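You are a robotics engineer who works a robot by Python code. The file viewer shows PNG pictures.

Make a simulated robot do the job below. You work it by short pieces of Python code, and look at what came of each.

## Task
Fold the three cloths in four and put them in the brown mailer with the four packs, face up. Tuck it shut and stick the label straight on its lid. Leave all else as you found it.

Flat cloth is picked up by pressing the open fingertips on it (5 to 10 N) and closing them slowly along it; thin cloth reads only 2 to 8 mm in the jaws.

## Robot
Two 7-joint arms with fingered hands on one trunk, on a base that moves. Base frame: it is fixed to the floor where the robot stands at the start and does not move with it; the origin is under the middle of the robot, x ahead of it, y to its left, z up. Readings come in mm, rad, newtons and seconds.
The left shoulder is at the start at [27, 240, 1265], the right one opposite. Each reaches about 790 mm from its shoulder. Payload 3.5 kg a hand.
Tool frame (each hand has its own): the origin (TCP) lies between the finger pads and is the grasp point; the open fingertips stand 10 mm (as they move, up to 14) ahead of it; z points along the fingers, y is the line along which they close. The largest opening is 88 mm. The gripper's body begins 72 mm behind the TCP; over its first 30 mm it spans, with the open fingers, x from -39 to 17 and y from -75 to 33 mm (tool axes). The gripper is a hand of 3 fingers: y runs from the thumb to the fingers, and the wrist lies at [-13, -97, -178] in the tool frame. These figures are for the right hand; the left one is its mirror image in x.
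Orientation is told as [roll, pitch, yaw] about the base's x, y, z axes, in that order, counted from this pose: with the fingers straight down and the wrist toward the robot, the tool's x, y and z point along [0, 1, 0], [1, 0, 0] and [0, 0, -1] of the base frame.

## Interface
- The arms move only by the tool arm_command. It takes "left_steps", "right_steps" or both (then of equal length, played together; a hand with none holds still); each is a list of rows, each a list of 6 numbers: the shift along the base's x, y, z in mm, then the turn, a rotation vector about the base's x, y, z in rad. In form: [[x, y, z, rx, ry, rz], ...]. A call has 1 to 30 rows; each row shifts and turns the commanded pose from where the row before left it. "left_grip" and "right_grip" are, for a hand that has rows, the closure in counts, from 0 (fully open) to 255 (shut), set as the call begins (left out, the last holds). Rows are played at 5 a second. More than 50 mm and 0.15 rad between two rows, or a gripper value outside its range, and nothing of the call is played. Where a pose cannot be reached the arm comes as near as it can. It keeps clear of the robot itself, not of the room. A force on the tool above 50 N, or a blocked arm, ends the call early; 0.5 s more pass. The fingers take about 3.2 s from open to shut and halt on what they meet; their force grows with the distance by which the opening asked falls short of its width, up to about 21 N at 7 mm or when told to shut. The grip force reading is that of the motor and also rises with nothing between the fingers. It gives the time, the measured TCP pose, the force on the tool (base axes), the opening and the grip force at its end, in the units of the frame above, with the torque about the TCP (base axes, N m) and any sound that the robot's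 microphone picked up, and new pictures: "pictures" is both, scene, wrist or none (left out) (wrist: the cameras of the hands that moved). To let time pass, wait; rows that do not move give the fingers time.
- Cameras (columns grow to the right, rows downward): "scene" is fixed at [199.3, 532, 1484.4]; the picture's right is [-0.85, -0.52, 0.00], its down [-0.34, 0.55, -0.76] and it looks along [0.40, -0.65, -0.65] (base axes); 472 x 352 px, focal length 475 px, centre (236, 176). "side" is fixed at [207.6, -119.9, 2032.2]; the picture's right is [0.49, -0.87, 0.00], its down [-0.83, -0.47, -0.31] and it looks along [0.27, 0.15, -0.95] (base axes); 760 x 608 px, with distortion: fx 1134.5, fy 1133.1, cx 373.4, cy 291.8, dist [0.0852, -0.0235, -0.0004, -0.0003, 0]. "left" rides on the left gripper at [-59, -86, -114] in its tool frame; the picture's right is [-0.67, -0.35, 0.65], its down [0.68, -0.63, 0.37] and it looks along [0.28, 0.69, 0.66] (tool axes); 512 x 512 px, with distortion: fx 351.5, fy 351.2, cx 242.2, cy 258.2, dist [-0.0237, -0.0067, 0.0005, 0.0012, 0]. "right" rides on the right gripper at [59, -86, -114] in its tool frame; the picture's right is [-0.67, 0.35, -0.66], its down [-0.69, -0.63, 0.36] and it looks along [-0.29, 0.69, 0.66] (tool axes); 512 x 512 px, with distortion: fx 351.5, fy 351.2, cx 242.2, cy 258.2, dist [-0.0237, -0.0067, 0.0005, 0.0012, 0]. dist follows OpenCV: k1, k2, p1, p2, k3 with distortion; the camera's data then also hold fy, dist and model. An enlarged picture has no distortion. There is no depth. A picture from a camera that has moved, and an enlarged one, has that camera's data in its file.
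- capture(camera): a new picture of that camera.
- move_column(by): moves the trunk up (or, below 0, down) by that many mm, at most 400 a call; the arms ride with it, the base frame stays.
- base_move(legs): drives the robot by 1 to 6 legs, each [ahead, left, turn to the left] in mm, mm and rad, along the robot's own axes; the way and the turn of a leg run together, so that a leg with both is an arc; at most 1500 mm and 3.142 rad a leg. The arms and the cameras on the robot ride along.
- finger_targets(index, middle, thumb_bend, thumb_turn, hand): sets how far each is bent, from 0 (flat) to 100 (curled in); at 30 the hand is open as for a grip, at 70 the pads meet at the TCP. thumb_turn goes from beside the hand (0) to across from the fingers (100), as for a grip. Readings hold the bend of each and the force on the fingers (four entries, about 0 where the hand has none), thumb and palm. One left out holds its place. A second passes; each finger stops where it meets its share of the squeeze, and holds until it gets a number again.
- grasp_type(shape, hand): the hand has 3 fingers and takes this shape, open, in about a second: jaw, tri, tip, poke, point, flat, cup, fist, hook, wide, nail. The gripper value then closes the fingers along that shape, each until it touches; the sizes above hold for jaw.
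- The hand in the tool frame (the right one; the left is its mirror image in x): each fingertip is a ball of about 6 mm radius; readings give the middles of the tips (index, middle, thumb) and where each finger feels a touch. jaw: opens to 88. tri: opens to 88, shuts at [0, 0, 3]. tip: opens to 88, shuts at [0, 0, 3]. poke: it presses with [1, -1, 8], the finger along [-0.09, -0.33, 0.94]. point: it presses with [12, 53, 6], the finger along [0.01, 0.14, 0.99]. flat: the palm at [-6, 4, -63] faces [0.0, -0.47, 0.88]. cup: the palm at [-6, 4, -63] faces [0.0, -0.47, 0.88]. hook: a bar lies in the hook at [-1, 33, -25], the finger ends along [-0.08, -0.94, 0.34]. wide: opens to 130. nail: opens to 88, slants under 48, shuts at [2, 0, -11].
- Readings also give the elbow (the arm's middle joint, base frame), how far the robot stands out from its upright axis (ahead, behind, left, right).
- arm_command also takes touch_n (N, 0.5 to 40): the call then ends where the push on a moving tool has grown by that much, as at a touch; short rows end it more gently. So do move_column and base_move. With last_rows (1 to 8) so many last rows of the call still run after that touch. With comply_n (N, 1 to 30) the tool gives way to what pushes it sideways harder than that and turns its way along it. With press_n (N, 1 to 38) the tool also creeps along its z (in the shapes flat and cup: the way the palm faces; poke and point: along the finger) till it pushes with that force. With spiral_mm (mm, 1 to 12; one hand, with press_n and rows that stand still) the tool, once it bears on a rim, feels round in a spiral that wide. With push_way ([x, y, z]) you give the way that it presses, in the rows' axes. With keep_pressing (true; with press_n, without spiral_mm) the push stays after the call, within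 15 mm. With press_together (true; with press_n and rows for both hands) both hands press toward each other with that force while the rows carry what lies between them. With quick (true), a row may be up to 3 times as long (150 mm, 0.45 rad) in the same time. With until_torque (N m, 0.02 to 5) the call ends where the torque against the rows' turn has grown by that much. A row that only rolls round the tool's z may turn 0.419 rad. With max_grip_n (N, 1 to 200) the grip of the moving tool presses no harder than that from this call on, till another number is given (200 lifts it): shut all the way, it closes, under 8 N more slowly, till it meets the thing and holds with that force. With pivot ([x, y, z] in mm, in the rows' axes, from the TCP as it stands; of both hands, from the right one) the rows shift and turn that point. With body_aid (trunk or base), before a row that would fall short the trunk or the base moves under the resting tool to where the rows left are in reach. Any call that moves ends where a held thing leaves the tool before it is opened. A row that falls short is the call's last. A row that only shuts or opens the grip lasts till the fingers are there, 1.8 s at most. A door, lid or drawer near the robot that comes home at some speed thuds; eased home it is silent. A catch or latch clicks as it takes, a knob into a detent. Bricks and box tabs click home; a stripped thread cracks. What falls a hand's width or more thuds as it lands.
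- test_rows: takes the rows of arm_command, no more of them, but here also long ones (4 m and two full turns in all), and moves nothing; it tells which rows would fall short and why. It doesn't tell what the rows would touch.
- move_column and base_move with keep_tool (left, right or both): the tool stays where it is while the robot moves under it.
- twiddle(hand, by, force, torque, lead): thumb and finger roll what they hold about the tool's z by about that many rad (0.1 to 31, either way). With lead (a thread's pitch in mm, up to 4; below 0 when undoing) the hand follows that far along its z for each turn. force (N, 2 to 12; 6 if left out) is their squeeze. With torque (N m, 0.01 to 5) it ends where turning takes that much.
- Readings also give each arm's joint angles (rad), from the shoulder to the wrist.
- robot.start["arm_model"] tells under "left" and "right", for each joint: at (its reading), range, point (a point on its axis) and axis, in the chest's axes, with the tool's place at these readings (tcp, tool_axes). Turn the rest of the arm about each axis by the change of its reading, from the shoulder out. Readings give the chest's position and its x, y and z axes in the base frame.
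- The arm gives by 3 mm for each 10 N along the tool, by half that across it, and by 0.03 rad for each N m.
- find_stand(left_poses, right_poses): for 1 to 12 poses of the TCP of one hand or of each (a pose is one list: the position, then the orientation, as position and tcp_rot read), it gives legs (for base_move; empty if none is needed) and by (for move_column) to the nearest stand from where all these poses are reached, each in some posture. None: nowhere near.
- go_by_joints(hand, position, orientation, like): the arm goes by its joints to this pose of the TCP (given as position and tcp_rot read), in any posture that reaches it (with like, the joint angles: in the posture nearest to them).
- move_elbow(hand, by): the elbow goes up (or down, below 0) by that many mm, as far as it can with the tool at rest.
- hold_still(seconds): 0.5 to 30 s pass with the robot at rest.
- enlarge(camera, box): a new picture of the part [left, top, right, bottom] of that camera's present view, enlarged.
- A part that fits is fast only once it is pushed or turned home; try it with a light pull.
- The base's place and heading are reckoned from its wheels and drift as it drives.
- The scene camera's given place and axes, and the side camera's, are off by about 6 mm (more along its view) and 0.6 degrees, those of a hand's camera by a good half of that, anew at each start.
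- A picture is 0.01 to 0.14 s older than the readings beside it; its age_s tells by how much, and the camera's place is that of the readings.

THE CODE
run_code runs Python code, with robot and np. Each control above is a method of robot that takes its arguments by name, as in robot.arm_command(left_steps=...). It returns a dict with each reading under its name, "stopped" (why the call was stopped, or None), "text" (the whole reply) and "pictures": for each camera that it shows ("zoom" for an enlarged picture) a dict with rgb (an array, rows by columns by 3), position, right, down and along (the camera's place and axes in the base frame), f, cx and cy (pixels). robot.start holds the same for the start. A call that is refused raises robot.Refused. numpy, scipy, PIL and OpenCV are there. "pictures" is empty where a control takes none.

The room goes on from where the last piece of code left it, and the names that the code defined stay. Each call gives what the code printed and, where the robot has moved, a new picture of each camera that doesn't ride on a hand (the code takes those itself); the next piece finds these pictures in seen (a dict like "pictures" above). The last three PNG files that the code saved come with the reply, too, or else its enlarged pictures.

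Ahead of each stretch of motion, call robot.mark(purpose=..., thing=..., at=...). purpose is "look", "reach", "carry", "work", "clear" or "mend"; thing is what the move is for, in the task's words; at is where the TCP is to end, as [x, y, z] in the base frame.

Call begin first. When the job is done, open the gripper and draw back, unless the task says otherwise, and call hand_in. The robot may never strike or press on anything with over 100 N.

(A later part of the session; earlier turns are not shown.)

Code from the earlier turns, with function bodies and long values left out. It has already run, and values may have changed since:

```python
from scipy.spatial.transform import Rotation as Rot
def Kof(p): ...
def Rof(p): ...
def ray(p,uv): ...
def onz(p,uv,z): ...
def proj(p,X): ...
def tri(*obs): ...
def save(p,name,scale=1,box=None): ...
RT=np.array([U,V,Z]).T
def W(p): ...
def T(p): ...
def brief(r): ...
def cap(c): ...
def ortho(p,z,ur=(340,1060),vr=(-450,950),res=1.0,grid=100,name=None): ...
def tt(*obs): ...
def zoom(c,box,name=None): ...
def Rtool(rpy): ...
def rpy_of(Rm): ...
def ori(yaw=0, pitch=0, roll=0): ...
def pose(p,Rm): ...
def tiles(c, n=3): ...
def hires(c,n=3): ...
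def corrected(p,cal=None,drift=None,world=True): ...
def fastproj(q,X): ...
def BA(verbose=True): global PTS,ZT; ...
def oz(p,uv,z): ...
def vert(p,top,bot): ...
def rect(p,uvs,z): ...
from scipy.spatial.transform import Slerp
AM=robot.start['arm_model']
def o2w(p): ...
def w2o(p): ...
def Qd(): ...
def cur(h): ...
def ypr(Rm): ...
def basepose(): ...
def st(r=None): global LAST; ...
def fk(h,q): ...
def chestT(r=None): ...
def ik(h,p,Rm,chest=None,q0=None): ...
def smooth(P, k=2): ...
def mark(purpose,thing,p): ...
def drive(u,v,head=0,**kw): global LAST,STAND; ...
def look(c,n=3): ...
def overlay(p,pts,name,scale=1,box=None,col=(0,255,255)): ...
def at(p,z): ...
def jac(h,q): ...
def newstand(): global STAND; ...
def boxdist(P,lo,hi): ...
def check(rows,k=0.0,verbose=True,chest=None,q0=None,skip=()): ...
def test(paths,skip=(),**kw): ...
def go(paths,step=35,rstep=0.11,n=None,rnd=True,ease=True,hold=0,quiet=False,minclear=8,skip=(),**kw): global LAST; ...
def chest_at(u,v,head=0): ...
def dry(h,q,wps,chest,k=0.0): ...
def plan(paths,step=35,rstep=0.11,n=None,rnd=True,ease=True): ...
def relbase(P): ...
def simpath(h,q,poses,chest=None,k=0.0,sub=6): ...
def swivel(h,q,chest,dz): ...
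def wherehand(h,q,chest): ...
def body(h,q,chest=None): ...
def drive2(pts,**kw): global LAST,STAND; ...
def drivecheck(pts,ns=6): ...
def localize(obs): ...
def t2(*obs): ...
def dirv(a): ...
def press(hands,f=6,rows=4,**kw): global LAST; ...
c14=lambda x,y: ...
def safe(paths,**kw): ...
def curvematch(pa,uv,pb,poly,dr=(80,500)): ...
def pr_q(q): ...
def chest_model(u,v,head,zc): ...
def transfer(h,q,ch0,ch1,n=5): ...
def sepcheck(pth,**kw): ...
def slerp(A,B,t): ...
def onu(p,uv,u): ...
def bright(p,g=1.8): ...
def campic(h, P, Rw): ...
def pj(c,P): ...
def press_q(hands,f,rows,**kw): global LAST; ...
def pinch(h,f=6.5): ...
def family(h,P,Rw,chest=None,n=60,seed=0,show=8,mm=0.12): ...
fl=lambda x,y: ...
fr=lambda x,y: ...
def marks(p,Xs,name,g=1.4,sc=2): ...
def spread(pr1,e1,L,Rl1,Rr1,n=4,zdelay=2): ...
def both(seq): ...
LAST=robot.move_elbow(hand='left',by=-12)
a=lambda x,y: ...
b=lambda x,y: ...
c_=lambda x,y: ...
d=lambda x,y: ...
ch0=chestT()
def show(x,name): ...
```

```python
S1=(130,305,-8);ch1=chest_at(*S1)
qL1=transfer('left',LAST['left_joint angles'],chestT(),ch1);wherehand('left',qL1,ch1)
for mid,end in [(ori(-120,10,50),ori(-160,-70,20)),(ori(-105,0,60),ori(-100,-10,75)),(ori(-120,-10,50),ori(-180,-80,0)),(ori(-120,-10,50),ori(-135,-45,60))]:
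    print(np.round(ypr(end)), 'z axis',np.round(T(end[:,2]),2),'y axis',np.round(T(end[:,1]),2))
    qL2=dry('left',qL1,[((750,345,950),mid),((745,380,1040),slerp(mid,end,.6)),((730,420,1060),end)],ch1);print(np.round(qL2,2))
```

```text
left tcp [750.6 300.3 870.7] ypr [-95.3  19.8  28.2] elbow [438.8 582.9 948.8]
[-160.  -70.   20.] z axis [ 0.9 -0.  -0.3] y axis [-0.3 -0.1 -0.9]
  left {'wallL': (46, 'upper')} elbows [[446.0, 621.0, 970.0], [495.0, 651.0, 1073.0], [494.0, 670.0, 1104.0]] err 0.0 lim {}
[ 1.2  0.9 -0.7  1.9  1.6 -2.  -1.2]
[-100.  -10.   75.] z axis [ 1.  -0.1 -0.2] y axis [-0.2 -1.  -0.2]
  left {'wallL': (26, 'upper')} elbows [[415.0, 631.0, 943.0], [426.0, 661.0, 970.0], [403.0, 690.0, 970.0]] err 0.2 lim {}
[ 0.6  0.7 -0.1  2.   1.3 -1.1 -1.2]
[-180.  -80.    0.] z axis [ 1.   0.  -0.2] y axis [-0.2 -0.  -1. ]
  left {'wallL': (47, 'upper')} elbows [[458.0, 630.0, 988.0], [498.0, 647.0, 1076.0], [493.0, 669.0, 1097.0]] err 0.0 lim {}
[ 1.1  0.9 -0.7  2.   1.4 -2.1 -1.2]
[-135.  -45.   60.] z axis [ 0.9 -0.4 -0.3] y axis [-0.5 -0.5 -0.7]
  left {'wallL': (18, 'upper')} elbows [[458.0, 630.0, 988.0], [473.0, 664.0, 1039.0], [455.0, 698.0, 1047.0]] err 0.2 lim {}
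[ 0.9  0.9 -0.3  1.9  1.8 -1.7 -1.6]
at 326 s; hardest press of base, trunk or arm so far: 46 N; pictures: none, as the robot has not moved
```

```python
def minelb(h,P,Rw,ch,q0s,mm=0.2):
    c,C=ch;rg=np.array(AM[h]['range']);pt=C.T@(np.array(P,float)-c);Rt=Rot.from_matrix(C.T@RT.T@Rw);S=[]
    for q in q0s:
        q=np.array(q,float)
        for it in range(50):
            a,B,J=jac(h,q);e=np.r_[(pt-a)/1000,(Rt*Rot.from_matrix(B).inv()).as_rotvec()]
            if np.linalg.norm(e[:3])<5e-4 and np.linalg.norm(e[3:])<3e-3: break
            dq=J.T@np.linalg.solve(J@J.T+1e-3*np.eye(6),e);dq*=min(1,.4/np.abs(dq).max());q=np.clip(q+dq,rg[:,0]+mm,rg[:,1]-mm)
        else: continue
        S.append((C@fk(h,q)[2][3]+c,q))
    if not S: return None
    return min(S,key=lambda s:s[0][1])
Q0=[[.4,0,.05,1.9,.9,-2.3,-2.3],[.8,.3,0,2,1.5,-2.5,-1.5],[1,.6,-.3,2,2,-2.5,-1.2],[1,0.1,0.3,2.2,1,-2.6,-2]]
for zc in [1161,1265,1330]:
  for stand in [(97,279,14),(97,279,0)]:
    ch=chest_model(*stand,zc);print(zc,stand)
    for P_ in [(470,600,1050),(750,600,895),(585,600,825)]:
        o=[]
        for R_ in [(-180,-55,0),(-180,-75,0),(-180,-95,0),(-180,-115,0)]:
            r=minelb('left',P_,ori(*R_),ch,Q0);o.append(None if r is None else np.round(r[0]).astype(int).tolist())
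        print('  ',P_,o)
```

```text
1161 (97, 279, 14)
   (470, 600, 1050) [[241, 779, 1068], None, None, None]
   (750, 600, 895) [[375, 578, 1036], [324, 597, 968], [281, 605, 930], [261, 599, 914]]
   (585, 600, 825) [[233, 566, 891], [166, 595, 872], [115, 600, 865], [97, 598, 863]]
1161 (97, 279, 0)
   (470, 600, 1050) [None, None, None, None]
   (750, 600, 895) [[393, 568, 972], [337, 594, 927], [288, 608, 901], [262, 603, 887]]
   (585, 600, 825) [[246, 541, 870], [169, 596, 865], [115, 611, 871], [97, 596, 869]]
1265 (97, 279, 14)
   (470, 600, 1050) [[183, 710, 1062], None, None, [-8, 604, 983]]
   (750, 600, 895) [None, None, [295, 591, 1077], None]
   (585, 600, 825) [[208, 585, 1006], [152, 594, 986], [122, 602, 980], [131, 561, 973]]
1265 (97, 279, 0)
   (470, 600, 1050) [None, None, None, None]
   (750, 600, 895) [[373, 575, 1096], [316, 593, 1041], [281, 602, 1019], [280, 572, 1011]]
   (585, 600, 825) [[209, 588, 983], [152, 605, 976], [121, 604, 974], [127, 557, 965]]
1330 (97, 279, 14)
   (470, 600, 1050) [[152, 607, 1058], [87, 546, 1031], [12, 585, 1039], [-19, 602, 1049]]
   (750, 600, 895) [None, None, None, None]
   (585, 600, 825) [[218, 582, 1082], [168, 600, 1062], [152, 588, 1053], None]
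1330 (97, 279, 0)
   (470, 600, 1050) [[158, 645, 1059], None, None, [-19, 600, 1068]]
   (750, 600, 895) [None, [332, 595, 1130], [308, 588, 1105], None]
   (585, 600, 825) [[211, 591, 1053], [162, 604, 1044], [145, 593, 1039], None]
at 326 s; hardest press of base, trunk or arm so far: 46 N; pictures: none, as the robot has not moved
```

```python
for zc in [1161,1230]:
  for stand in [(50,285,14),(97,279,14),(97,290,24)]:
    ch=chest_model(*stand,zc);print(zc,stand)
    for P_ in [(500,580,1045),(550,580,1045),(600,580,1045),(780,580,895)]:
        o=[]
        for R_ in [(-175,-55,0),(-175,-75,0),(-175,-95,0),(-175,-110,0)]:
            r=minelb('left',P_,ori(*R_),ch,Q0);o.append(None if r is None else np.round(r[0]).astype(int).tolist())
        print('  ',P_,o)
```

```text
1161 (50, 285, 14)
   (500, 580, 1045) [[255, 741, 1068], [225, 695, 970], None, None]
   (550, 580, 1045) [[281, 711, 1063], [251, 644, 959], [195, 576, 896], [147, 592, 878]]
   (600, 580, 1045) [[307, 670, 1058], [279, 546, 958], [224, 585, 916], [183, 597, 895]]
   (780, 580, 895) [None, [352, 551, 1085], [311, 574, 1003], [300, 556, 984]]
1161 (97, 279, 14)
   (500, 580, 1045) [[275, 760, 1072], None, None, None]
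   (550, 580, 1045) [[301, 736, 1067], [271, 685, 967], None, None]
   (600, 580, 1045) [[327, 705, 1061], [298, 639, 959], [243, 573, 898], [195, 589, 879]]
   (780, 580, 895) [None, [351, 578, 995], [312, 585, 951], [295, 570, 932]]
1161 (97, 290, 24)
   (500, 580, 1045) [[259, 745, 1069], [228, 701, 973], None, None]
   (550, 580, 1045) [[284, 716, 1063], [255, 636, 954], [197, 571, 894], [148, 583, 875]]
   (600, 580, 1045) [[309, 676, 1058], [281, 546, 956], [226, 581, 913], [185, 591, 892]]
   (780, 580, 895) [None, [349, 562, 1067], [311, 579, 997], [299, 560, 977]]
1230 (50, 285, 14)
   (500, 580, 1045) [[219, 696, 1063], [173, 531, 964], [99, 578, 940], [54, 583, 933]]
   (550, 580, 1045) [[248, 652, 1058], [201, 551, 982], [138, 586, 954], [100, 589, 942]]
   (600, 580, 1045) [[281, 528, 1057], [230, 566, 1006], [176, 591, 973], [143, 591, 957]]
   (780, 580, 895) [None, None, None, None]
1230 (97, 279, 14)
   (500, 580, 1045) [[236, 721, 1067], None, None, None]
   (550, 580, 1045) [[266, 690, 1061], [222, 530, 965], [148, 575, 941], [103, 580, 934]]
   (600, 580, 1045) [[295, 644, 1057], [250, 549, 983], [187, 583, 956], [149, 585, 943]]
   (780, 580, 895) [None, [356, 552, 1104], [318, 563, 1048], [324, 524, 1052]]
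1230 (97, 290, 24)
   (500, 580, 1045) [[221, 699, 1063], [175, 523, 963], [100, 564, 937], [54, 567, 931]]
   (550, 580, 1045) [[250, 657, 1058], [204, 545, 980], [139, 575, 951], [100, 577, 939]]
   (600, 580, 1045) [[278, 620, 1070], [232, 563, 1003], [177, 585, 970], [143, 584, 954]]
   (780, 580, 895) [None, None, None, None]
at 326 s; hardest press of base, trunk or arm so far: 46 N; pictures: none, as the robot has not moved
```

```python
for S1 in [(130,305,-8),(125,285,-2)]:
  ch1=chest_at(*S1);print('==',S1)
  qL1=transfer('left',LAST['left_joint angles'],chestT(),ch1);wherehand('left',qL1,ch1)
  qR1=dry('right',LAST['right_joint angles'],[((660,190,950),ori(-22,15)),((722,192,865),ori(-22,5)),((733,194,811),ori(-22,0))],ch1)
  qR2=dry('right',qR1,[((735,190,920),ori(-18,12)),((735,185,1045),ori(-15,30))],ch1)
  for dz in [0,-40]:
    q=swivel('left',qL1,ch1,dz);wherehand('left',q,ch1)
    q=dry('left',q,[((765,320,940),ori(-120,0,55)),((770,335,1000),ori(-140,-50,45)),((770,350,1045),ori(-180,-90,-5))],ch1);print(np.round(q,2))
    for dz2 in [-60,-120]:
        q2=swivel('left',q,ch1,dz2);wherehand('left',q2,ch1);print(np.round(q2,2))
```

```text
== (130, 305, -8)
    left tcp [750.6 300.3 870.7] ypr [-95.3  19.8  28.2] elbow [438.8 582.9 948.8]
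  right {'disp': (36, 'wrist'), 'box': (49, 'upper'), 'wingL': (58, 'fore')} elbows [[412.0, -17.0, 1005.0], [428.0, 3.0, 1023.0], [429.0, 24.0, 1018.0]] err 0.3 lim {}
  right {'disp': (50, 'cam'), 'wingL': (56, 'fore')} elbows [[435.0, -10.0, 1042.0], [442.0, -32.0, 1077.0]] err 0.0 lim {}
    left tcp [750.6 300.3 870.7] ypr [-95.3  19.8  28.2] elbow [438.8 582.9 948.8]
  left {} elbows [[452.0, 604.0, 969.0], [502.0, 609.0, 1051.0], [514.0, 588.0, 1068.0]] err 0.0 lim {}
[ 1.2  0.6 -0.9  1.8  1.  -2.  -1.2]
    left tcp [ 770.1  350.  1045. ] ypr [-92.6 -90.   82.4] elbow [ 492.1  556.5 1011.1]
[ 1.   0.4 -0.6  1.8  0.8 -2.1 -1.4]
    left tcp [ 770.1  350.  1045. ] ypr [-92.5 -90.   82.5] elbow [438.  469.1 950.8]
[ 0.9  0.  -0.2  1.8  0.4 -2.1 -1.9]
    left tcp [750.6 300.3 870.7] ypr [-95.3  19.8  28.2] elbow [417.8 510.3 925.4]
  left {} elbows [[436.0, 534.0, 940.0], [483.0, 550.0, 997.0], [487.0, 549.0, 1003.0]] err 0.0 lim {}
[ 1.   0.4 -0.6  1.8  0.8 -2.1 -1.4]
    left tcp [ 770.1  350.  1045. ] ypr [-77.5 -90.   97.5] elbow [420.7 439.8 945.4]
[ 0.8 -0.1 -0.1  1.8  0.2 -2.  -2. ]
    left tcp [ 770.1  350.  1045. ] ypr [-77.5 -90.   97.5] elbow [419.5 437.7 945.3]
[ 0.8 -0.1 -0.1  1.8  0.2 -2.  -2.1]
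== (125, 285, -2)
    left tcp [750.5 300.3 870.7] ypr [-95.3  19.8  28.2] elbow [426.4 560.4 963.9]
  right {'disp': (36, 'wrist'), 'box': (44, 'upper'), 'wingL': (46, 'fore')} elbows [[425.0, -16.0, 988.0], [443.0, -8.0, 1013.0], [443.0, 9.0, 1008.0]] err 0.3 lim {}
  right {'disp': (50, 'cam'), 'wingL': (45, 'fore')} elbows [[451.0, -20.0, 1032.0], [462.0, -37.0, 1066.0]] err 0.0 lim {}
    left tcp [750.5 300.3 870.7] ypr [-95.3  19.8  28.2] elbow [426.4 560.4 963.9]
  left {} elbows [[437.0, 580.0, 981.0], [477.0, 589.0, 1054.0], [485.0, 577.0, 1066.0]] err 0.0 lim {}
[ 1.2  0.5 -0.9  1.7  0.9 -1.9 -1.3]
    left tcp [ 770.1  350.  1045. ] ypr [-92.3 -90.   82.7] elbow [ 461.9  539.  1008.1]
[ 1.1  0.3 -0.6  1.7  0.7 -2.  -1.6]
    left tcp [ 770.1  350.  1045. ] ypr [-92.1 -90.   82.9] elbow [404.2 431.4 956.1]
[ 0.9 -0.1 -0.1  1.6  0.2 -1.9 -2.1]
    left tcp [750.6 300.3 870.7] ypr [-95.3  19.8  28.2] elbow [411.8 500.4 945.7]
  left {} elbows [[426.0, 521.0, 959.0], [462.0, 534.0, 1008.0], [461.0, 538.0, 1007.0]] err 0.0 lim {}
[ 1.1  0.3 -0.6  1.7  0.7 -2.  -1.6]
    left tcp [ 770.1  350.  1045. ] ypr [-74.7 -90.  100.3] elbow [403.7 430.4 956.1]
[ 0.9 -0.1 -0.1  1.6  0.2 -1.9 -2.1]
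    left tcp [ 770.1  350.  1045. ] ypr [-74.7 -90.  100.3] elbow [403.7 430.4 956.1]
[ 0.9 -0.1 -0.1  1.6  0.2 -1.9 -2.1]
at 326 s; hardest press of base, trunk or arm so far: 46 N; pictures: none, as the robot has not moved
```

```python
S1=(130,305,-8);ch1=chest_at(*S1)
qL1=transfer('left',LAST['left_joint angles'],chestT(),ch1)
qR1=dry('right',LAST['right_joint angles'],[((660,190,950),ori(-22,15)),((722,192,865),ori(-22,5)),((733,194,811),ori(-22,0)),((735,190,920),ori(-20,12)),((735,185,1045),ori(-20,30))],ch1)
q=dry('left',qL1,[((765,320,940),ori(-120,0,55)),((770,335,1000),ori(-140,-50,45)),((775,350,1045),ori(-190,-85,0))],ch1)
qL2=swivel('left',q,ch1,-110);wherehand('left',qL2,ch1)
for F in [(45,285,14),(45,290,8)]:
    print(F);chF=chest_at(*F);wherehand('left',qL2,chF);wherehand('right',qR1,chF)
    vl,vr=580,408
    ql=dry('left',qL2,[((530,vl,1045),ori(-178,-90)),((580,vl,1000),ori(-178,-85)),((660,vl,960),ori(-178,-85)),((740,vl,955),ori(-178,-88)),((790,vl,893),ori(-178,-90))],chF);print(np.round(ql,2))
    qr=dry('right',qR1,[((530,vr,1045),ori(0,20)),((580,vr,1000),ori(0,20)),((660,vr,960),ori(0,25)),((740,vr,955),ori(0,35)),((790,vr,893),ori(0,35))],chF);print(np.round(qr,2))
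    ql=dry('left',ql,[((745,vl,890),ori(-178,-80)),((690,vl,865),ori(-178,-65)),((640,vl,830),ori(-178,-50))],chF);print(np.round(ql,2))
    qr=dry('right',qr,[((745,vr,890),ori(0,30)),((700,vr,862),ori(0,20)),((665,vr,820),ori(0,10))],chF);print(np.round(qr,2))
```

```text
right {'disp': (36, 'wrist'), 'box': (49, 'upper'), 'wingL': (57, 'fore')} elbows [[412.0, -17.0, 1005.0], [428.0, 3.0, 1023.0], [429.0, 24.0, 1018.0], [435.0, -5.0, 1041.0], [446.0, -16.0, 1073.0]] err 0.3 lim {}
  left {} elbows [[452.0, 604.0, 969.0], [502.0, 609.0, 1051.0], [504.0, 619.0, 1064.0]] err 0.0 lim {}
    left tcp [ 775.1  350.  1045. ] ypr [-190.  -85.   -0.] elbow [450.2 500.2 956.4]
(45, 285, 14)
    left tcp [ 626.3  568.4 1045. ] ypr [-168.  -85.   -0.] elbow [268.8 586.  956.4]
    right tcp [ 650.9  400.4 1045. ] ypr [ 2. 30.  0.] elbow [ 458.   105.7 1073.4]
  left {'table': (59, 'palm')} elbows [[196.0, 608.0, 906.0], [209.0, 614.0, 915.0], [242.0, 616.0, 941.0], [291.0, 605.0, 989.0], [330.0, 569.0, 1041.0]] err 0.3 lim {}
[ 1.2  0.1 -0.3  0.5  0.5 -0.7 -2.8]
  right {'disp': (54, 'wrist')} elbows [[365.0, 198.0, 971.0], [405.0, 148.0, 989.0], [435.0, 120.0, 1025.0], [447.0, 131.0, 1055.0], [433.0, 180.0, 1058.0]] err 0.1 lim {6: np.float64(0.12)}
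[ 1.3  0.2 -1.2  0.7  0.2 -1.1  1.9]
  left {'table': (52, 'palm')} elbows [[302.0, 592.0, 999.0], [288.0, 594.0, 981.0], [284.0, 586.0, 973.0]] err 0.3 lim {}
[ 0.9  0.1 -0.2  1.1  0.9 -1.9 -2.4]
  right {'disp': (26, 'palm')} elbows [[438.0, 146.0, 1042.0], [431.0, 134.0, 1024.0], [422.0, 135.0, 1008.0]] err 0.3 lim {}
[ 1.1  0.3 -1.   1.1  0.6 -1.5  1.8]
(45, 290, 8)
    left tcp [ 652.7  511.1 1045. ] ypr [-174.  -85.   -0.] elbow [299.  565.9 956.4]
    right tcp [ 659.7  341.4 1045. ] ypr [-4. 30.  0.] elbow [ 437.    68.5 1073.4]
  left {'table': (59, 'palm')} elbows [[209.0, 603.0, 897.0], [219.0, 611.0, 904.0], [251.0, 618.0, 927.0], [298.0, 611.0, 967.0], [327.0, 591.0, 997.0]] err 0.3 lim {}
[ 1.   0.3 -0.3  0.8  0.5 -0.8 -2.6]
  right {'disp': (53, 'wrist')} elbows [[387.0, 164.0, 1009.0], [418.0, 124.0, 1040.0], [430.0, 116.0, 1066.0], [431.0, 141.0, 1085.0], [383.0, 236.0, 1076.0]] err 4.1 lim {6: np.float64(0.12)}
[ 1.5 -0.1 -1.4  0.2  0.3 -0.8  1.9]
  left {'table': (52, 'palm')} elbows [[306.0, 602.0, 973.0], [294.0, 599.0, 958.0], [288.0, 587.0, 950.0]] err 0.3 lim {}
[ 0.8  0.2 -0.1  1.2  0.9 -2.1 -2.3]
  right {'disp': (20, 'wrist')} elbows [[371.0, 252.0, 1076.0], [370.0, 251.0, 1075.0], [368.0, 247.0, 1063.0]] err 55.7 lim {4: np.float64(0.06)}
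[ 1.5 -0.2 -1.7  0.1  1.2 -0.8  1.4]
at 326 s; hardest press of base, trunk or arm so far: 46 N; pictures: none, as the robot has not moved
```

```python
mark('reach','grey cloth: free corner',(733,194,811))
drive2([(130,305,-8)],keep_tool='left')
test({'right':[((660,195,950),ori(-22,15)),((715,192,880),ori(-22,6))]})
```

```text
t 329.1 stopped None base [135.3 303.8  -8.1] chest [ 144.   301.8 1161. ] bow 7.4 out [630.0, 260.0, 390.0, 310.0] trunk [-238.0, 217.0]
  left [751.5 299.1 867.8] ypr [-95.1  19.8  28. ] F [0.7 0.8 0.2] w 0.0 gf 21.0 ff [0.0, 0.0, 0.1, 0.0, 0.1, 0.0] elb [436.2 581.3 948. ] q [0.75, 0.4, -0.28, 1.32, 1.62, -1.15, -1.06]
  right [595.4 250.3 989.9] ypr [-13.2  24.9  -0.2] F [ 1.3 -1.7  0.7] w 38.9 gf 0.0 ff [0.0, 0.1, 0.1, 0.0, 0.0, 0.0] elb [399.7  24.3 978. ] q [1.0, 0.23, -0.93, 2.08, 0.87, -2.62, 2.22]
  >> hardest press of base, trunk or arm so far: 46 N | stops so far: 2
7 rows: every row is in reach
  chk right {'box': (48, 'upper')} elbow end [ 427.3   -2.4 1024.3] err 0.0 limits {}
  chk arms 49 ('palm', 'cam')
at 329 s; hardest press of base, trunk or arm so far: 46 N; pictures: scene, side
```

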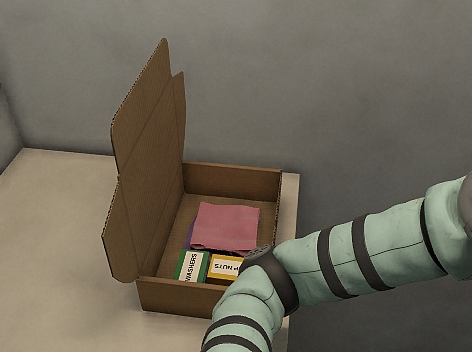

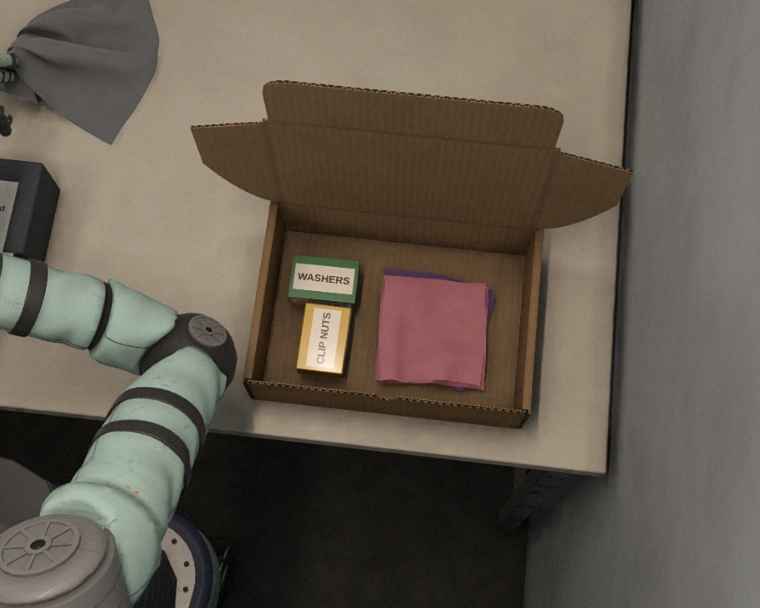

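```python
go({'right':[((660,200,955),ori(-22,15)),((718,192,870),ori(-23,5))]},minclear=25)
pr=look('right');save(bright(pr,1.5),'r.png',0.67)
ortho(corrected(bright(pr,1.5)),804,ur=(640,860),vr=(90,330),res=.3,grid=20,name='o.png');
```

```text
t 330.9 stopped None base [135.4 303.7  -8.1] chest [ 144.5  301.9 1160.9] bow 7.4 out [650.0, 260.0, 390.0, 330.0] trunk [-238.0, 217.0]
  left [751.3 299.3 868. ] ypr [-95.1  19.8  28.1] F [0.9 0.7 0.1] w 0.0 gf 21.1 ff [0.1, 0.0, 0.0, 0.1, 0.1, 0.0] elb [436.2 581.3 948. ] q [0.75, 0.4, -0.28, 1.33, 1.62, -1.15, -1.05]
  right [718.1 192.  870.3] ypr [-23.    5.    0.1] F [-0.5 -0.3  0.4] w 38.9 gf 0.2 ff [0.0, 0.1, 0.1, 0.0, 0.0, 0.1] elb [ 424.2    2.8 1020. ] q [1.14, 0.33, -0.95, 1.4, 0.87, -1.86, 1.92]
  >> right joints allow a turn about the tool's z of: [1.047, -2.269] | hardest press of base, trunk or arm so far: 46 N | stops so far: 2
at 331 s; hardest press of base, trunk or arm so far: 46 N; pictures: scene, side, r.png, o.png
```

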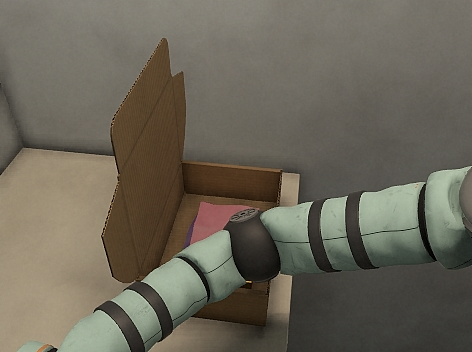

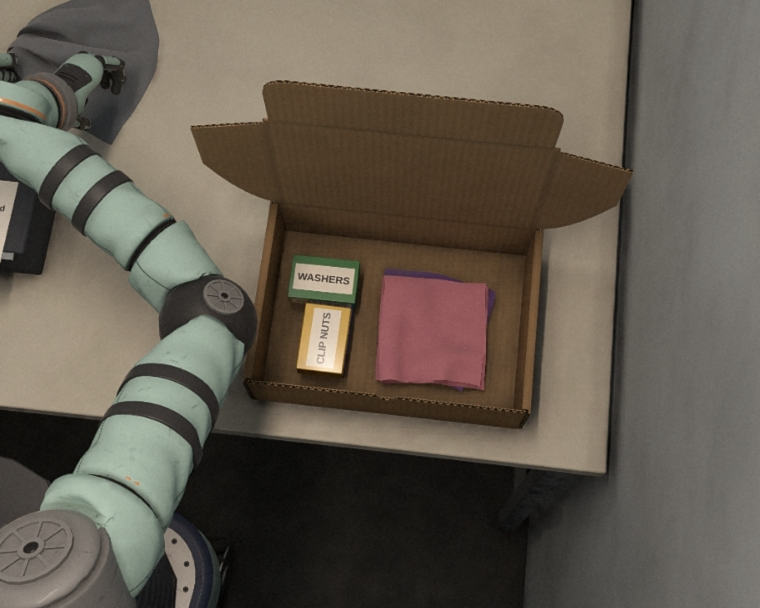

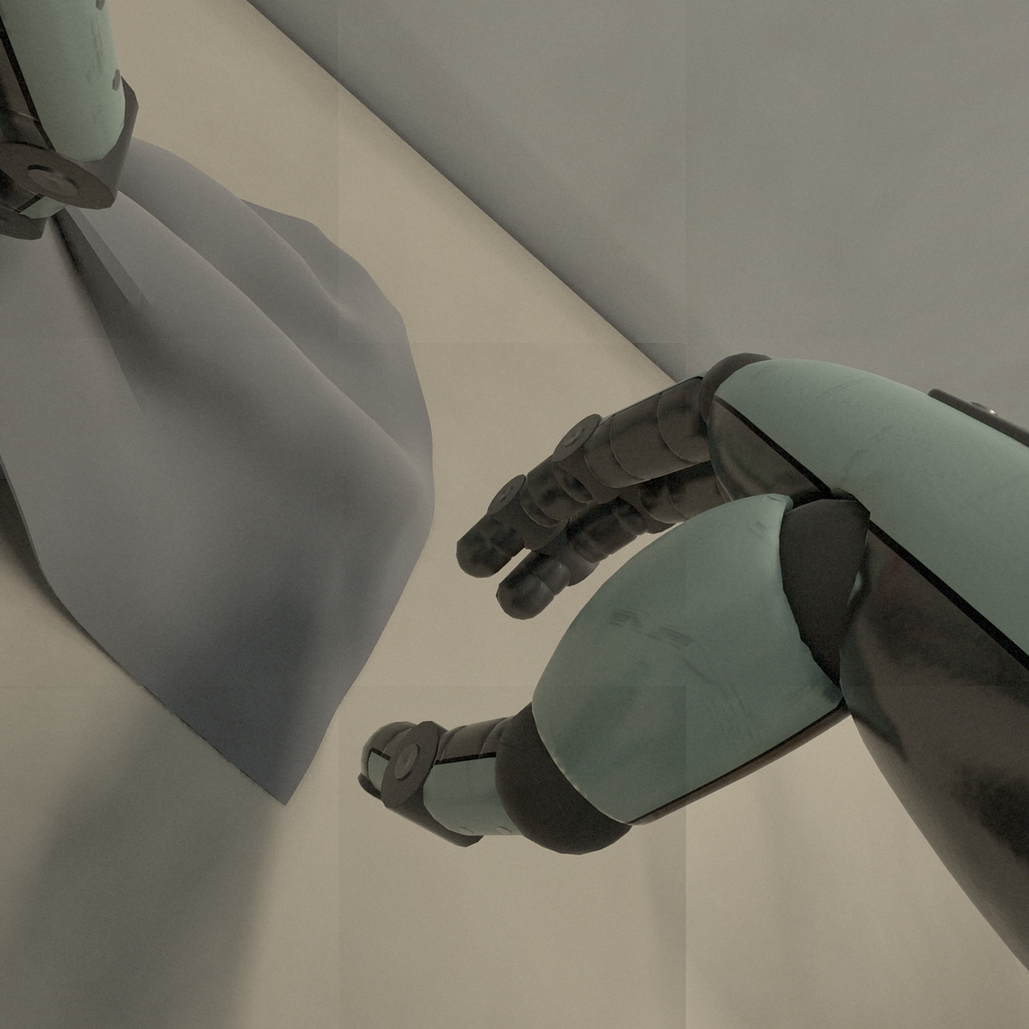

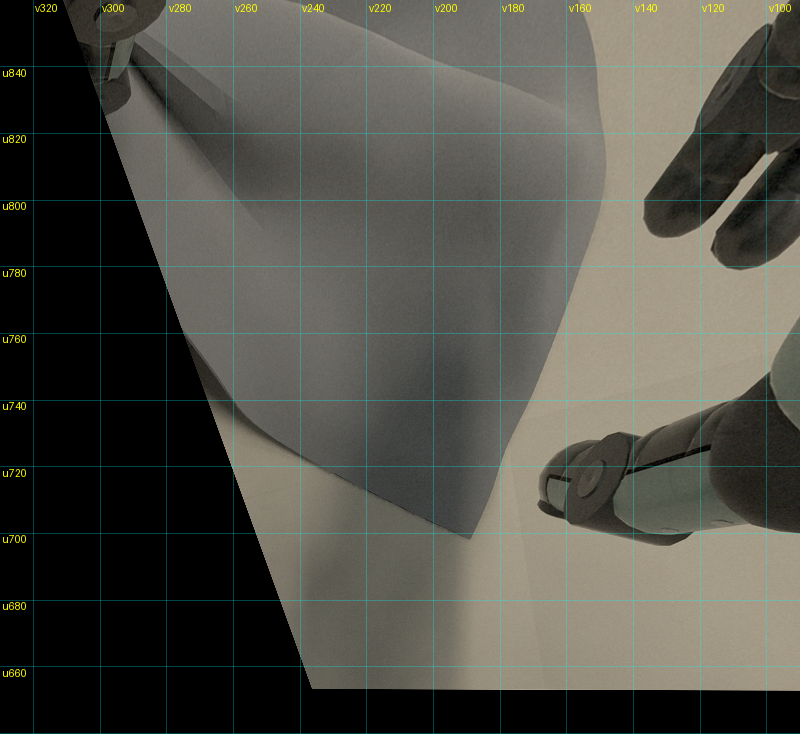

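```python
go({'right':[((731,191.5,835),ori(-24,1)),((734,191.5,815),ori(-24,0))]},step=22,right_grip=152,minclear=15)
pinch('right')
pr=look('right');save(bright(pr,1.5),'r.png',0.67)
```

```text
t 331.9 stopped None base [135.4 303.7  -8.1] chest [ 144.5  301.8 1160.9] bow 7.4 out [660.0, 260.0, 390.0, 310.0] trunk [-238.0, 217.0]
  left [751.4 299.3 867.9] ypr [-95.1  19.8  28.1] F [1.  0.7 0. ] w 0.0 gf 21.2 ff [0.1, 0.0, 0.1, 0.0, 0.1, 0.0] elb [436.2 581.3 948. ] q [0.75, 0.4, -0.28, 1.33, 1.62, -1.15, -1.05]
  right [734.5 191.3 814.4] ypr [-24.    0.2  -0.2] F [ 0.5 -0.2  1.2] w 35.6 gf 0.1 ff [0.1, 0.0, 0.1, 0.1, 0.0, 0.0] elb [ 425.5   26.2 1016. ] q [1.14, 0.25, -0.98, 1.13, 0.83, -1.63, 1.81]
  >> right joints allow a turn about the tool's z of: [0.698, -1.745] | hardest press of base, trunk or arm so far: 46 N | stops so far: 2
z [734.1 191.5 810.1] F [1.7, 0.0, 7.9] 0
t 336.6 stopped None base [135.3 303.8  -8.1] chest [ 142.9  302.3 1161. ] bow 7.3 out [650.0, 260.0, 390.0, 310.0] trunk [-238.0, 217.0]
  left [750.6 299.6 868.4] ypr [-95.1  19.8  28.1] F [ 0.7 -0.1 -0.2] w 0.0 gf 21.2 ff [0.0, 0.0, 0.0, 0.1, 0.1, 0.1] elb [436.2 581.3 948. ] q [0.75, 0.4, -0.28, 1.32, 1.62, -1.15, -1.06]
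  right [734.1 192.  810.9] ypr [-23.9   0.2  -0.1] F [-0.2 -1.2  6.4] w 0.0 gf 20.6 ff [0.0, 0.0, 0.0, 0.0, 0.2, 0.0] elb [ 425.    27.5 1015. ] q [1.14, 0.25, -0.98, 1.11, 0.82, -1.61, 1.8]
  >> right joints allow a turn about the tool's z of: [0.698, -1.745] | hardest press of base, trunk or arm so far: 46 N | stops so far: 2
at 337 s; hardest press of base, trunk or arm so far: 46 N; pictures: scene, side, r.png
```

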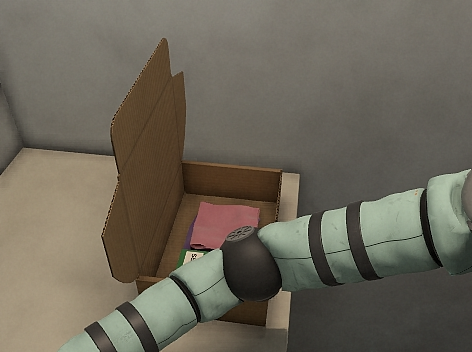

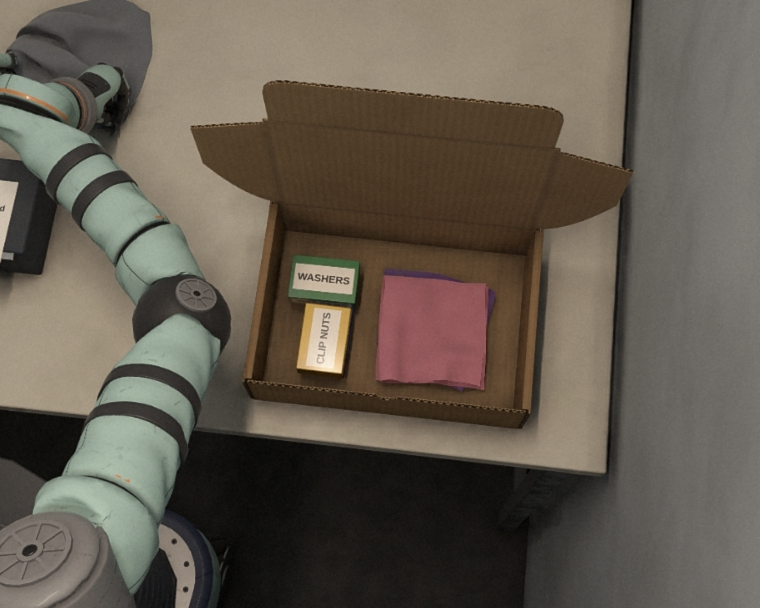

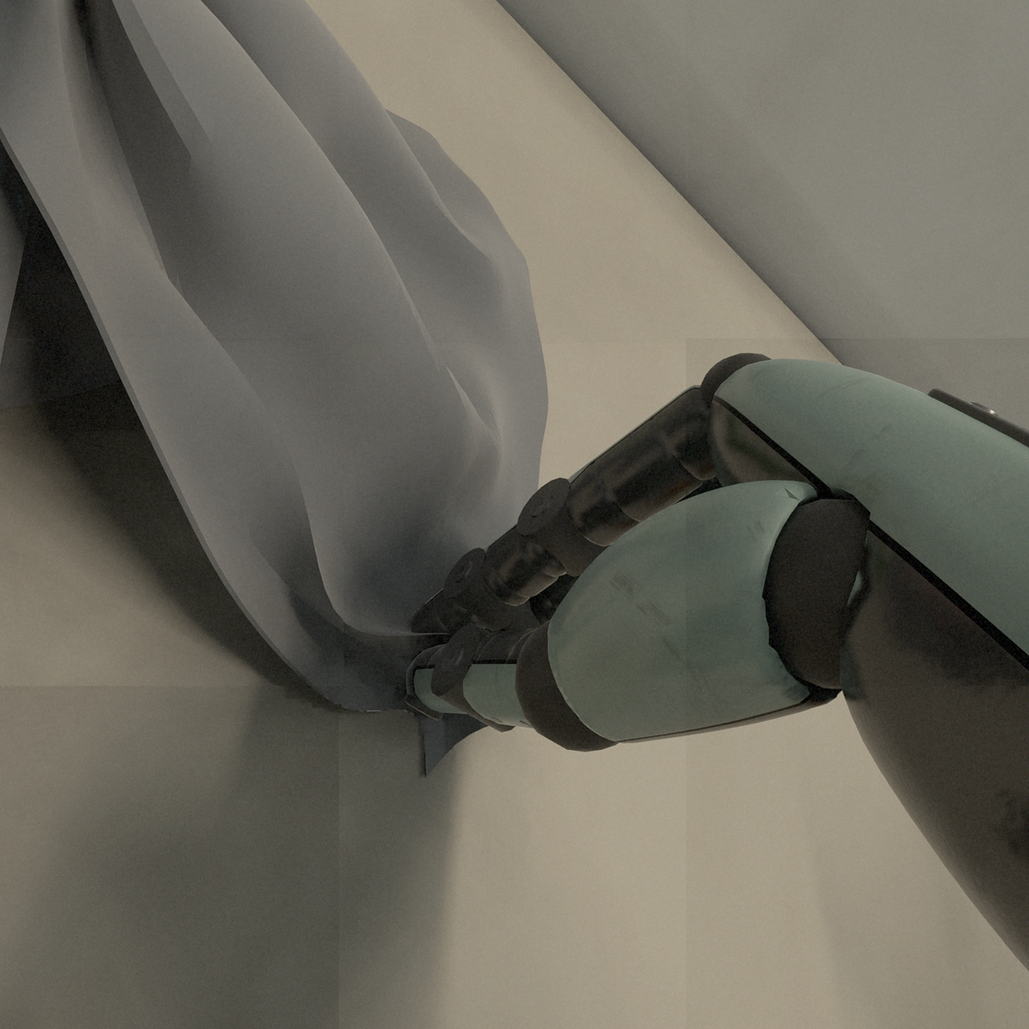

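```python
for ry,rp,ly in [(5,20,-190),(15,20,-195),(15,10,-200)]:
    pth={'left':[((765,312,925),ori(-120,5,45)),((772,318,985),ori(-150,-40,35)),((775,322,1045),ori(ly,-80,0))],
     'right':[((738,196,885),ori(-15,5)),((745,196,970),ori(ry-8,rp*.7)),((750,192,1045),ori(ry,rp))]}
    test(pth);sepcheck(pth)
```

```text
22 rows: every row is in reach
  chk left {'disp': (55, 'cam')} elbow end [ 515.4  588.  1075.3] err 0.3 limits {}
  chk right {'disp': (40, 'wrist'), 'wingL': (44, 'fore')} elbow end [ 437.4  -55.7 1095.6] err 0.2 limits {}
  chk arms 10 ('palm', 'cam')
sep [124. 126. 128. 130. 132. 132. 131. 130. 129. 128. 127. 127. 127. 127. 127. 128. 128. 129. 130. 131. 132. 132.]
22 rows: every row is in reach
  chk left {'disp': (55, 'cam')} elbow end [ 511.3  596.6 1069.1] err 0.3 limits {}
  chk right {'disp': (41, 'wrist'), 'lid': (47, 'fore'), 'wingL': (33, 'fore')} elbow end [ 430.7  -72.5 1099.9] err 0.2 limits {}
  chk arms 10 ('palm', 'cam')
sep [123. 124. 125. 126. 127. 127. 127. 127. 128. 128. 128. 128. 128. 128. 129. 130. 130. 130. 130. 131. 132. 132.]
22 rows: every row is in reach
  chk left {'disp': (56, 'cam')} elbow end [ 507.   604.1 1063. ] err 0.3 limits {}
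  chk right {'disp': (41, 'wrist'), 'lid': (44, 'fore'), 'wingL': (33, 'fore')} elbow end [ 443.6  -49.9 1111.1] err 0.2 limits {}
  chk arms 10 ('palm', 'cam')
sep [124. 125. 126. 127. 128. 128. 128. 128. 128. 128. 128. 128. 128. 129. 129. 130. 129. 130. 130. 131. 132. 132.]
at 337 s; hardest press of base, trunk or arm so far: 46 N; pictures: scene, side
```

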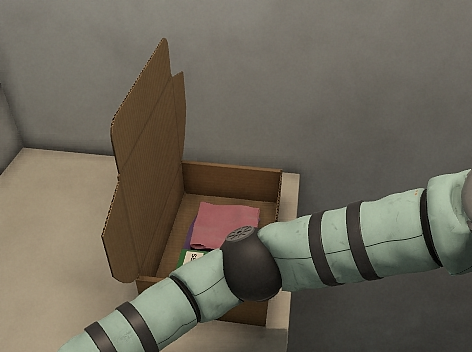

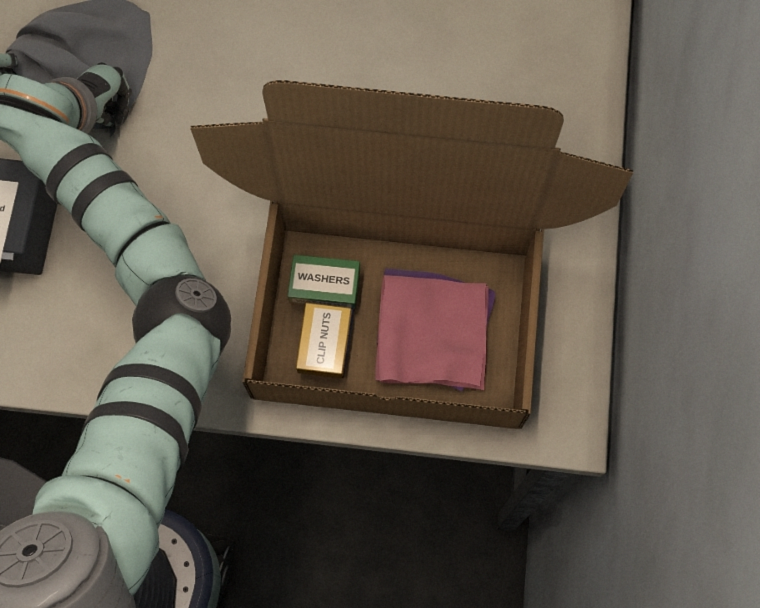

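```python
def armsgap(pth,**kw):
    rows=plan(pth,**kw);tr={}
    for h in ['left','right']:
        p,Rm=cur(h);poses=[]
        for row in rows.get(h+'_steps',[[0]*6]*len(list(rows.values())[0])):
            p=p+T(Qd()@np.array(row[:3]));Rm=Rot.from_rotvec(Qd()@np.array(row[3:])).as_matrix()@Rm;poses.append((p,Rm))
        tr[h]=[body(h,q) for q,_,_ in simpath(h,LAST[h+'_joint angles'],poses,sub=1)]
    print('gap',[round(min(np.linalg.norm(a[0]-b[0])-a[1]-b[1] for a in A for b in B)) for A,B in zip(tr['left'],tr['right'])])
for ly in [-195]:
    pth={'left':[((765,322,900),ori(-108,25,30)),((775,345,950),ori(-135,10,25)),((782,355,1000),ori(-165,-30,15)),((785,360,1045),ori(ly,-80,0))],
     'right':[((740,203,860),ori(-8,0)),((750,220,930),ori(2,5)),((757,228,995),ori(6,12)),((760,230,1045),ori(8,20))]}
    test(pth);sepcheck(pth);armsgap(pth)
```

```text
25 rows: every row is in reach
  chk left {} elbow end [ 497.1  609.4 1043.2] err 0.3 limits {}
  chk right {'disp': (39, 'wrist'), 'wingL': (40, 'fore')} elbow end [ 448.8  -26.  1097.3] err 0.1 limits {}
  chk arms 19 ('palm', 'cam')
sep [129. 142. 153. 157. 161. 164. 168. 170. 167. 164. 161. 157. 154. 151. 148. 145. 142. 140. 138. 136. 134. 133. 133. 132. 132.]
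gap [19, 41, 59, 68, 77, 85, 93, 98, 98, 95, 93, 90, 88, 85, 83, 81, 78, 77, 78, 72, 63, 56, 52, 50, 50]
at 337 s; hardest press of base, trunk or arm so far: 46 N; pictures: scene, side
```

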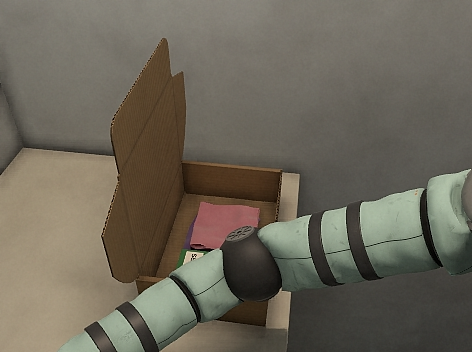

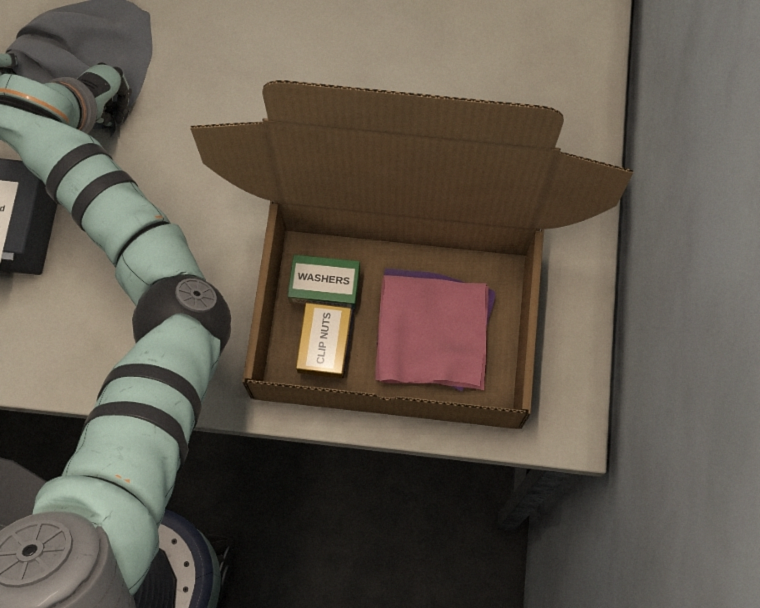

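```python
SYNC=True
def plan(paths,step=35,rstep=0.11,n=None,rnd=True,ease=True):
    dense={};need=1
    for h,wp in paths.items():
        p0,R0_=cur(h);Ps=[p0];Rs=[R0_]
        for p,Rm in wp:
            Ps.append(np.array(p,float) if p is not None else Ps[-1]);Rs.append(Rm if Rm is not None else Rs[-1])
        A=np.c_[np.array(Ps),np.arange(len(Ps))]
        if rnd and len(A)>2: A=smooth(A)
        tt_=np.linspace(0,len(A)-1,(len(A)-1)*12+1);A=np.array([np.interp(tt_,np.arange(len(A)),A[:,i]) for i in range(4)]).T
        sl=Slerp(np.arange(len(Rs)),Rot.from_matrix(np.array(Rs)));RR=sl(np.clip(A[:,3],0,len(Rs)-1))
        ds=np.maximum(np.linalg.norm(np.diff(A[:,:3],axis=0),axis=1)/step,(RR[1:]*RR[:-1].inv()).magnitude()/rstep)+1e-7
        dense[h]=[A,ds,sl,len(Rs)-1]
    if SYNC and len(dense)==2 and len(dense['left'][1])==len(dense['right'][1]):
        dense['left'][1]=dense['right'][1]=np.maximum(dense['left'][1],dense['right'][1])
    for d in dense.values(): d[1]=np.r_[0,np.cumsum(d[1])];need=max(need,d[1][-1])
    N=n or int(np.ceil(need+(1 if ease and need>2.9 else 0)))
    w=np.ones(N)
    if ease and N>3: w[0]=w[-1]=0.5
    fr=np.r_[0,np.cumsum(w)]/w.sum()
    out={}
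    for h,(A,S,sl,m) in dense.items():
        B=np.array([np.interp(fr*S[-1],S,A[:,i]) for i in range(4)]).T
        RR=sl(np.clip(B[:,3],0,m));Qi=Qd().T
        dp=np.diff(B[:,:3],axis=0)@RT.T@Qi.T;dr=(RR[1:]*RR[:-1].inv()).as_rotvec()@Qi.T
        out[h+'_steps']=np.round(np.c_[dp,dr],4).tolist()
    return out
pth={'left':[((762,318,900),ori(-102,25,28)),((773,343,950),ori(-130,12,25)),((782,355,1000),ori(-165,-30,15)),((785,360,1045),ori(-195,-80,0))],
     'right':[((740,203,858),ori(-5,0)),((750,220,930),ori(3,5)),((757,228,995),ori(6,12)),((760,230,1045),ori(8,20))]}
test(pth);sepcheck(pth);armsgap(pth);armsgap({'left':[(cur('left')[0]+[0,0,.1],None)]})
```

```text
26 rows: every row is in reach
  chk left {'disp': (57, 'cam')} elbow end [ 497.   609.2 1042.7] err 0.3 limits {}
  chk right {'disp': (43, 'cam'), 'wingL': (39, 'fore')} elbow end [ 448.8  -26.4 1098.1] err 0.2 limits {}
  chk arms 18 ('palm', 'cam')
sep [123. 123. 124. 124. 125. 125. 126. 126. 127. 127. 127. 128. 128. 128. 129. 129. 129. 130. 130. 130. 131. 131. 132. 132. 132. 132.]
gap [18, 37, 56, 70, 78, 86, 93, 100, 103, 101, 99, 97, 95, 93, 92, 91, 89, 88, 88, 79, 71, 63, 57, 53, 51, 50]
gap [8]
at 337 s; hardest press of base, trunk or arm so far: 46 N; pictures: scene, side
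```

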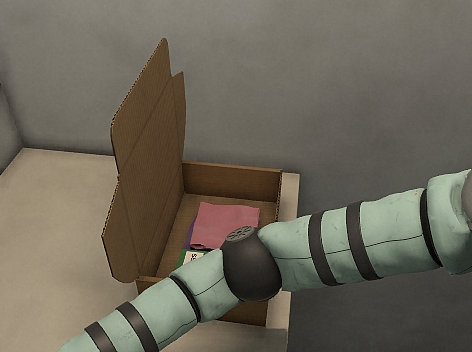

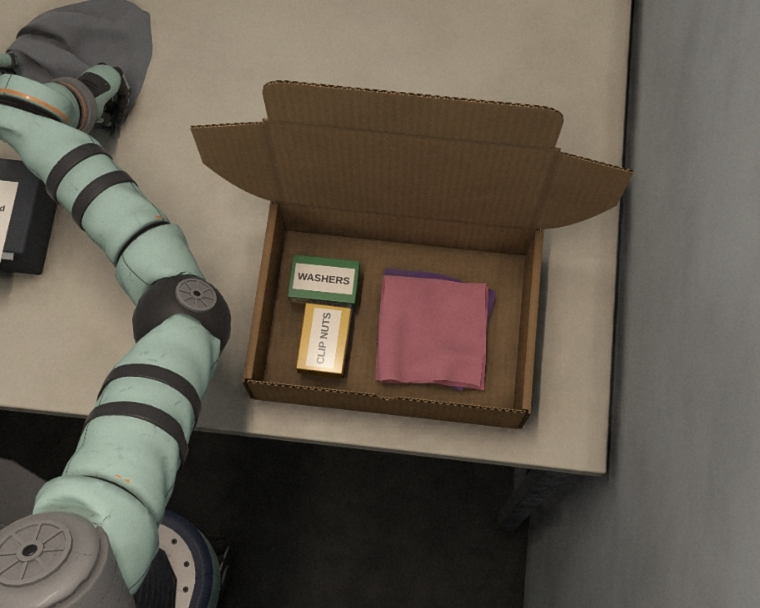

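```python
pth['left'][-1]=((785,362,1062),ori(-195,-80,0));pth['right'][-1]=((760,228,1062),ori(8,20))
mark('carry','grey cloth: lift by two corners',(760,228,1062))
go(pth,minclear=25)
pl=look('left');pr=look('right');save(bright(pl,1.5),'l.png',0.67);save(bright(pr,1.5),'r.png',0.67)
z=zoom('side',[0,0,200,160]);save(bright(z,1.5),'z.png')
```

```text
t 342.3 stopped None base [135.3 303.8  -8.1] chest [ 144.4  301.7 1161.3] bow 7.4 out [660.0, 260.0, 430.0, 350.0] trunk [-238.0, 217.0]
  left [ 785.9  361.6 1061.7] ypr [-193.9  -79.8    1. ] F [-0.3  1.8 -1.7] w 0.0 gf 20.8 ff [0.0, 0.0, 0.0, 0.0, 0.0, 0.0] elb [ 500.5  609.1 1054. ] q [1.09, 0.65, -0.52, 1.76, 1.25, -1.93, -1.78]
  right [ 759.5  227.2 1058.6] ypr [ 8.  19.8  0. ] F [ 2.   0.2 -2.1] w 0.0 gf 21.0 ff [0.0, 0.0, 0.1, 0.1, 0.0, 0.1] elb [ 448.8  -28.5 1106. ] q [1.37, 0.5, -0.84, 1.55, 0.97, -1.51, 1.34]
  >> left joints allow a turn about the tool's z of: [0.698, -2.793] | right joints allow a turn about the tool's z of: [1.222, -1.745] | hardest press of base, trunk or arm so far: 46 N | stops so far: 2
at 344 s; hardest press of base, trunk or arm so far: 46 N; pictures: scene, side, l.png, r.png, z.png
```

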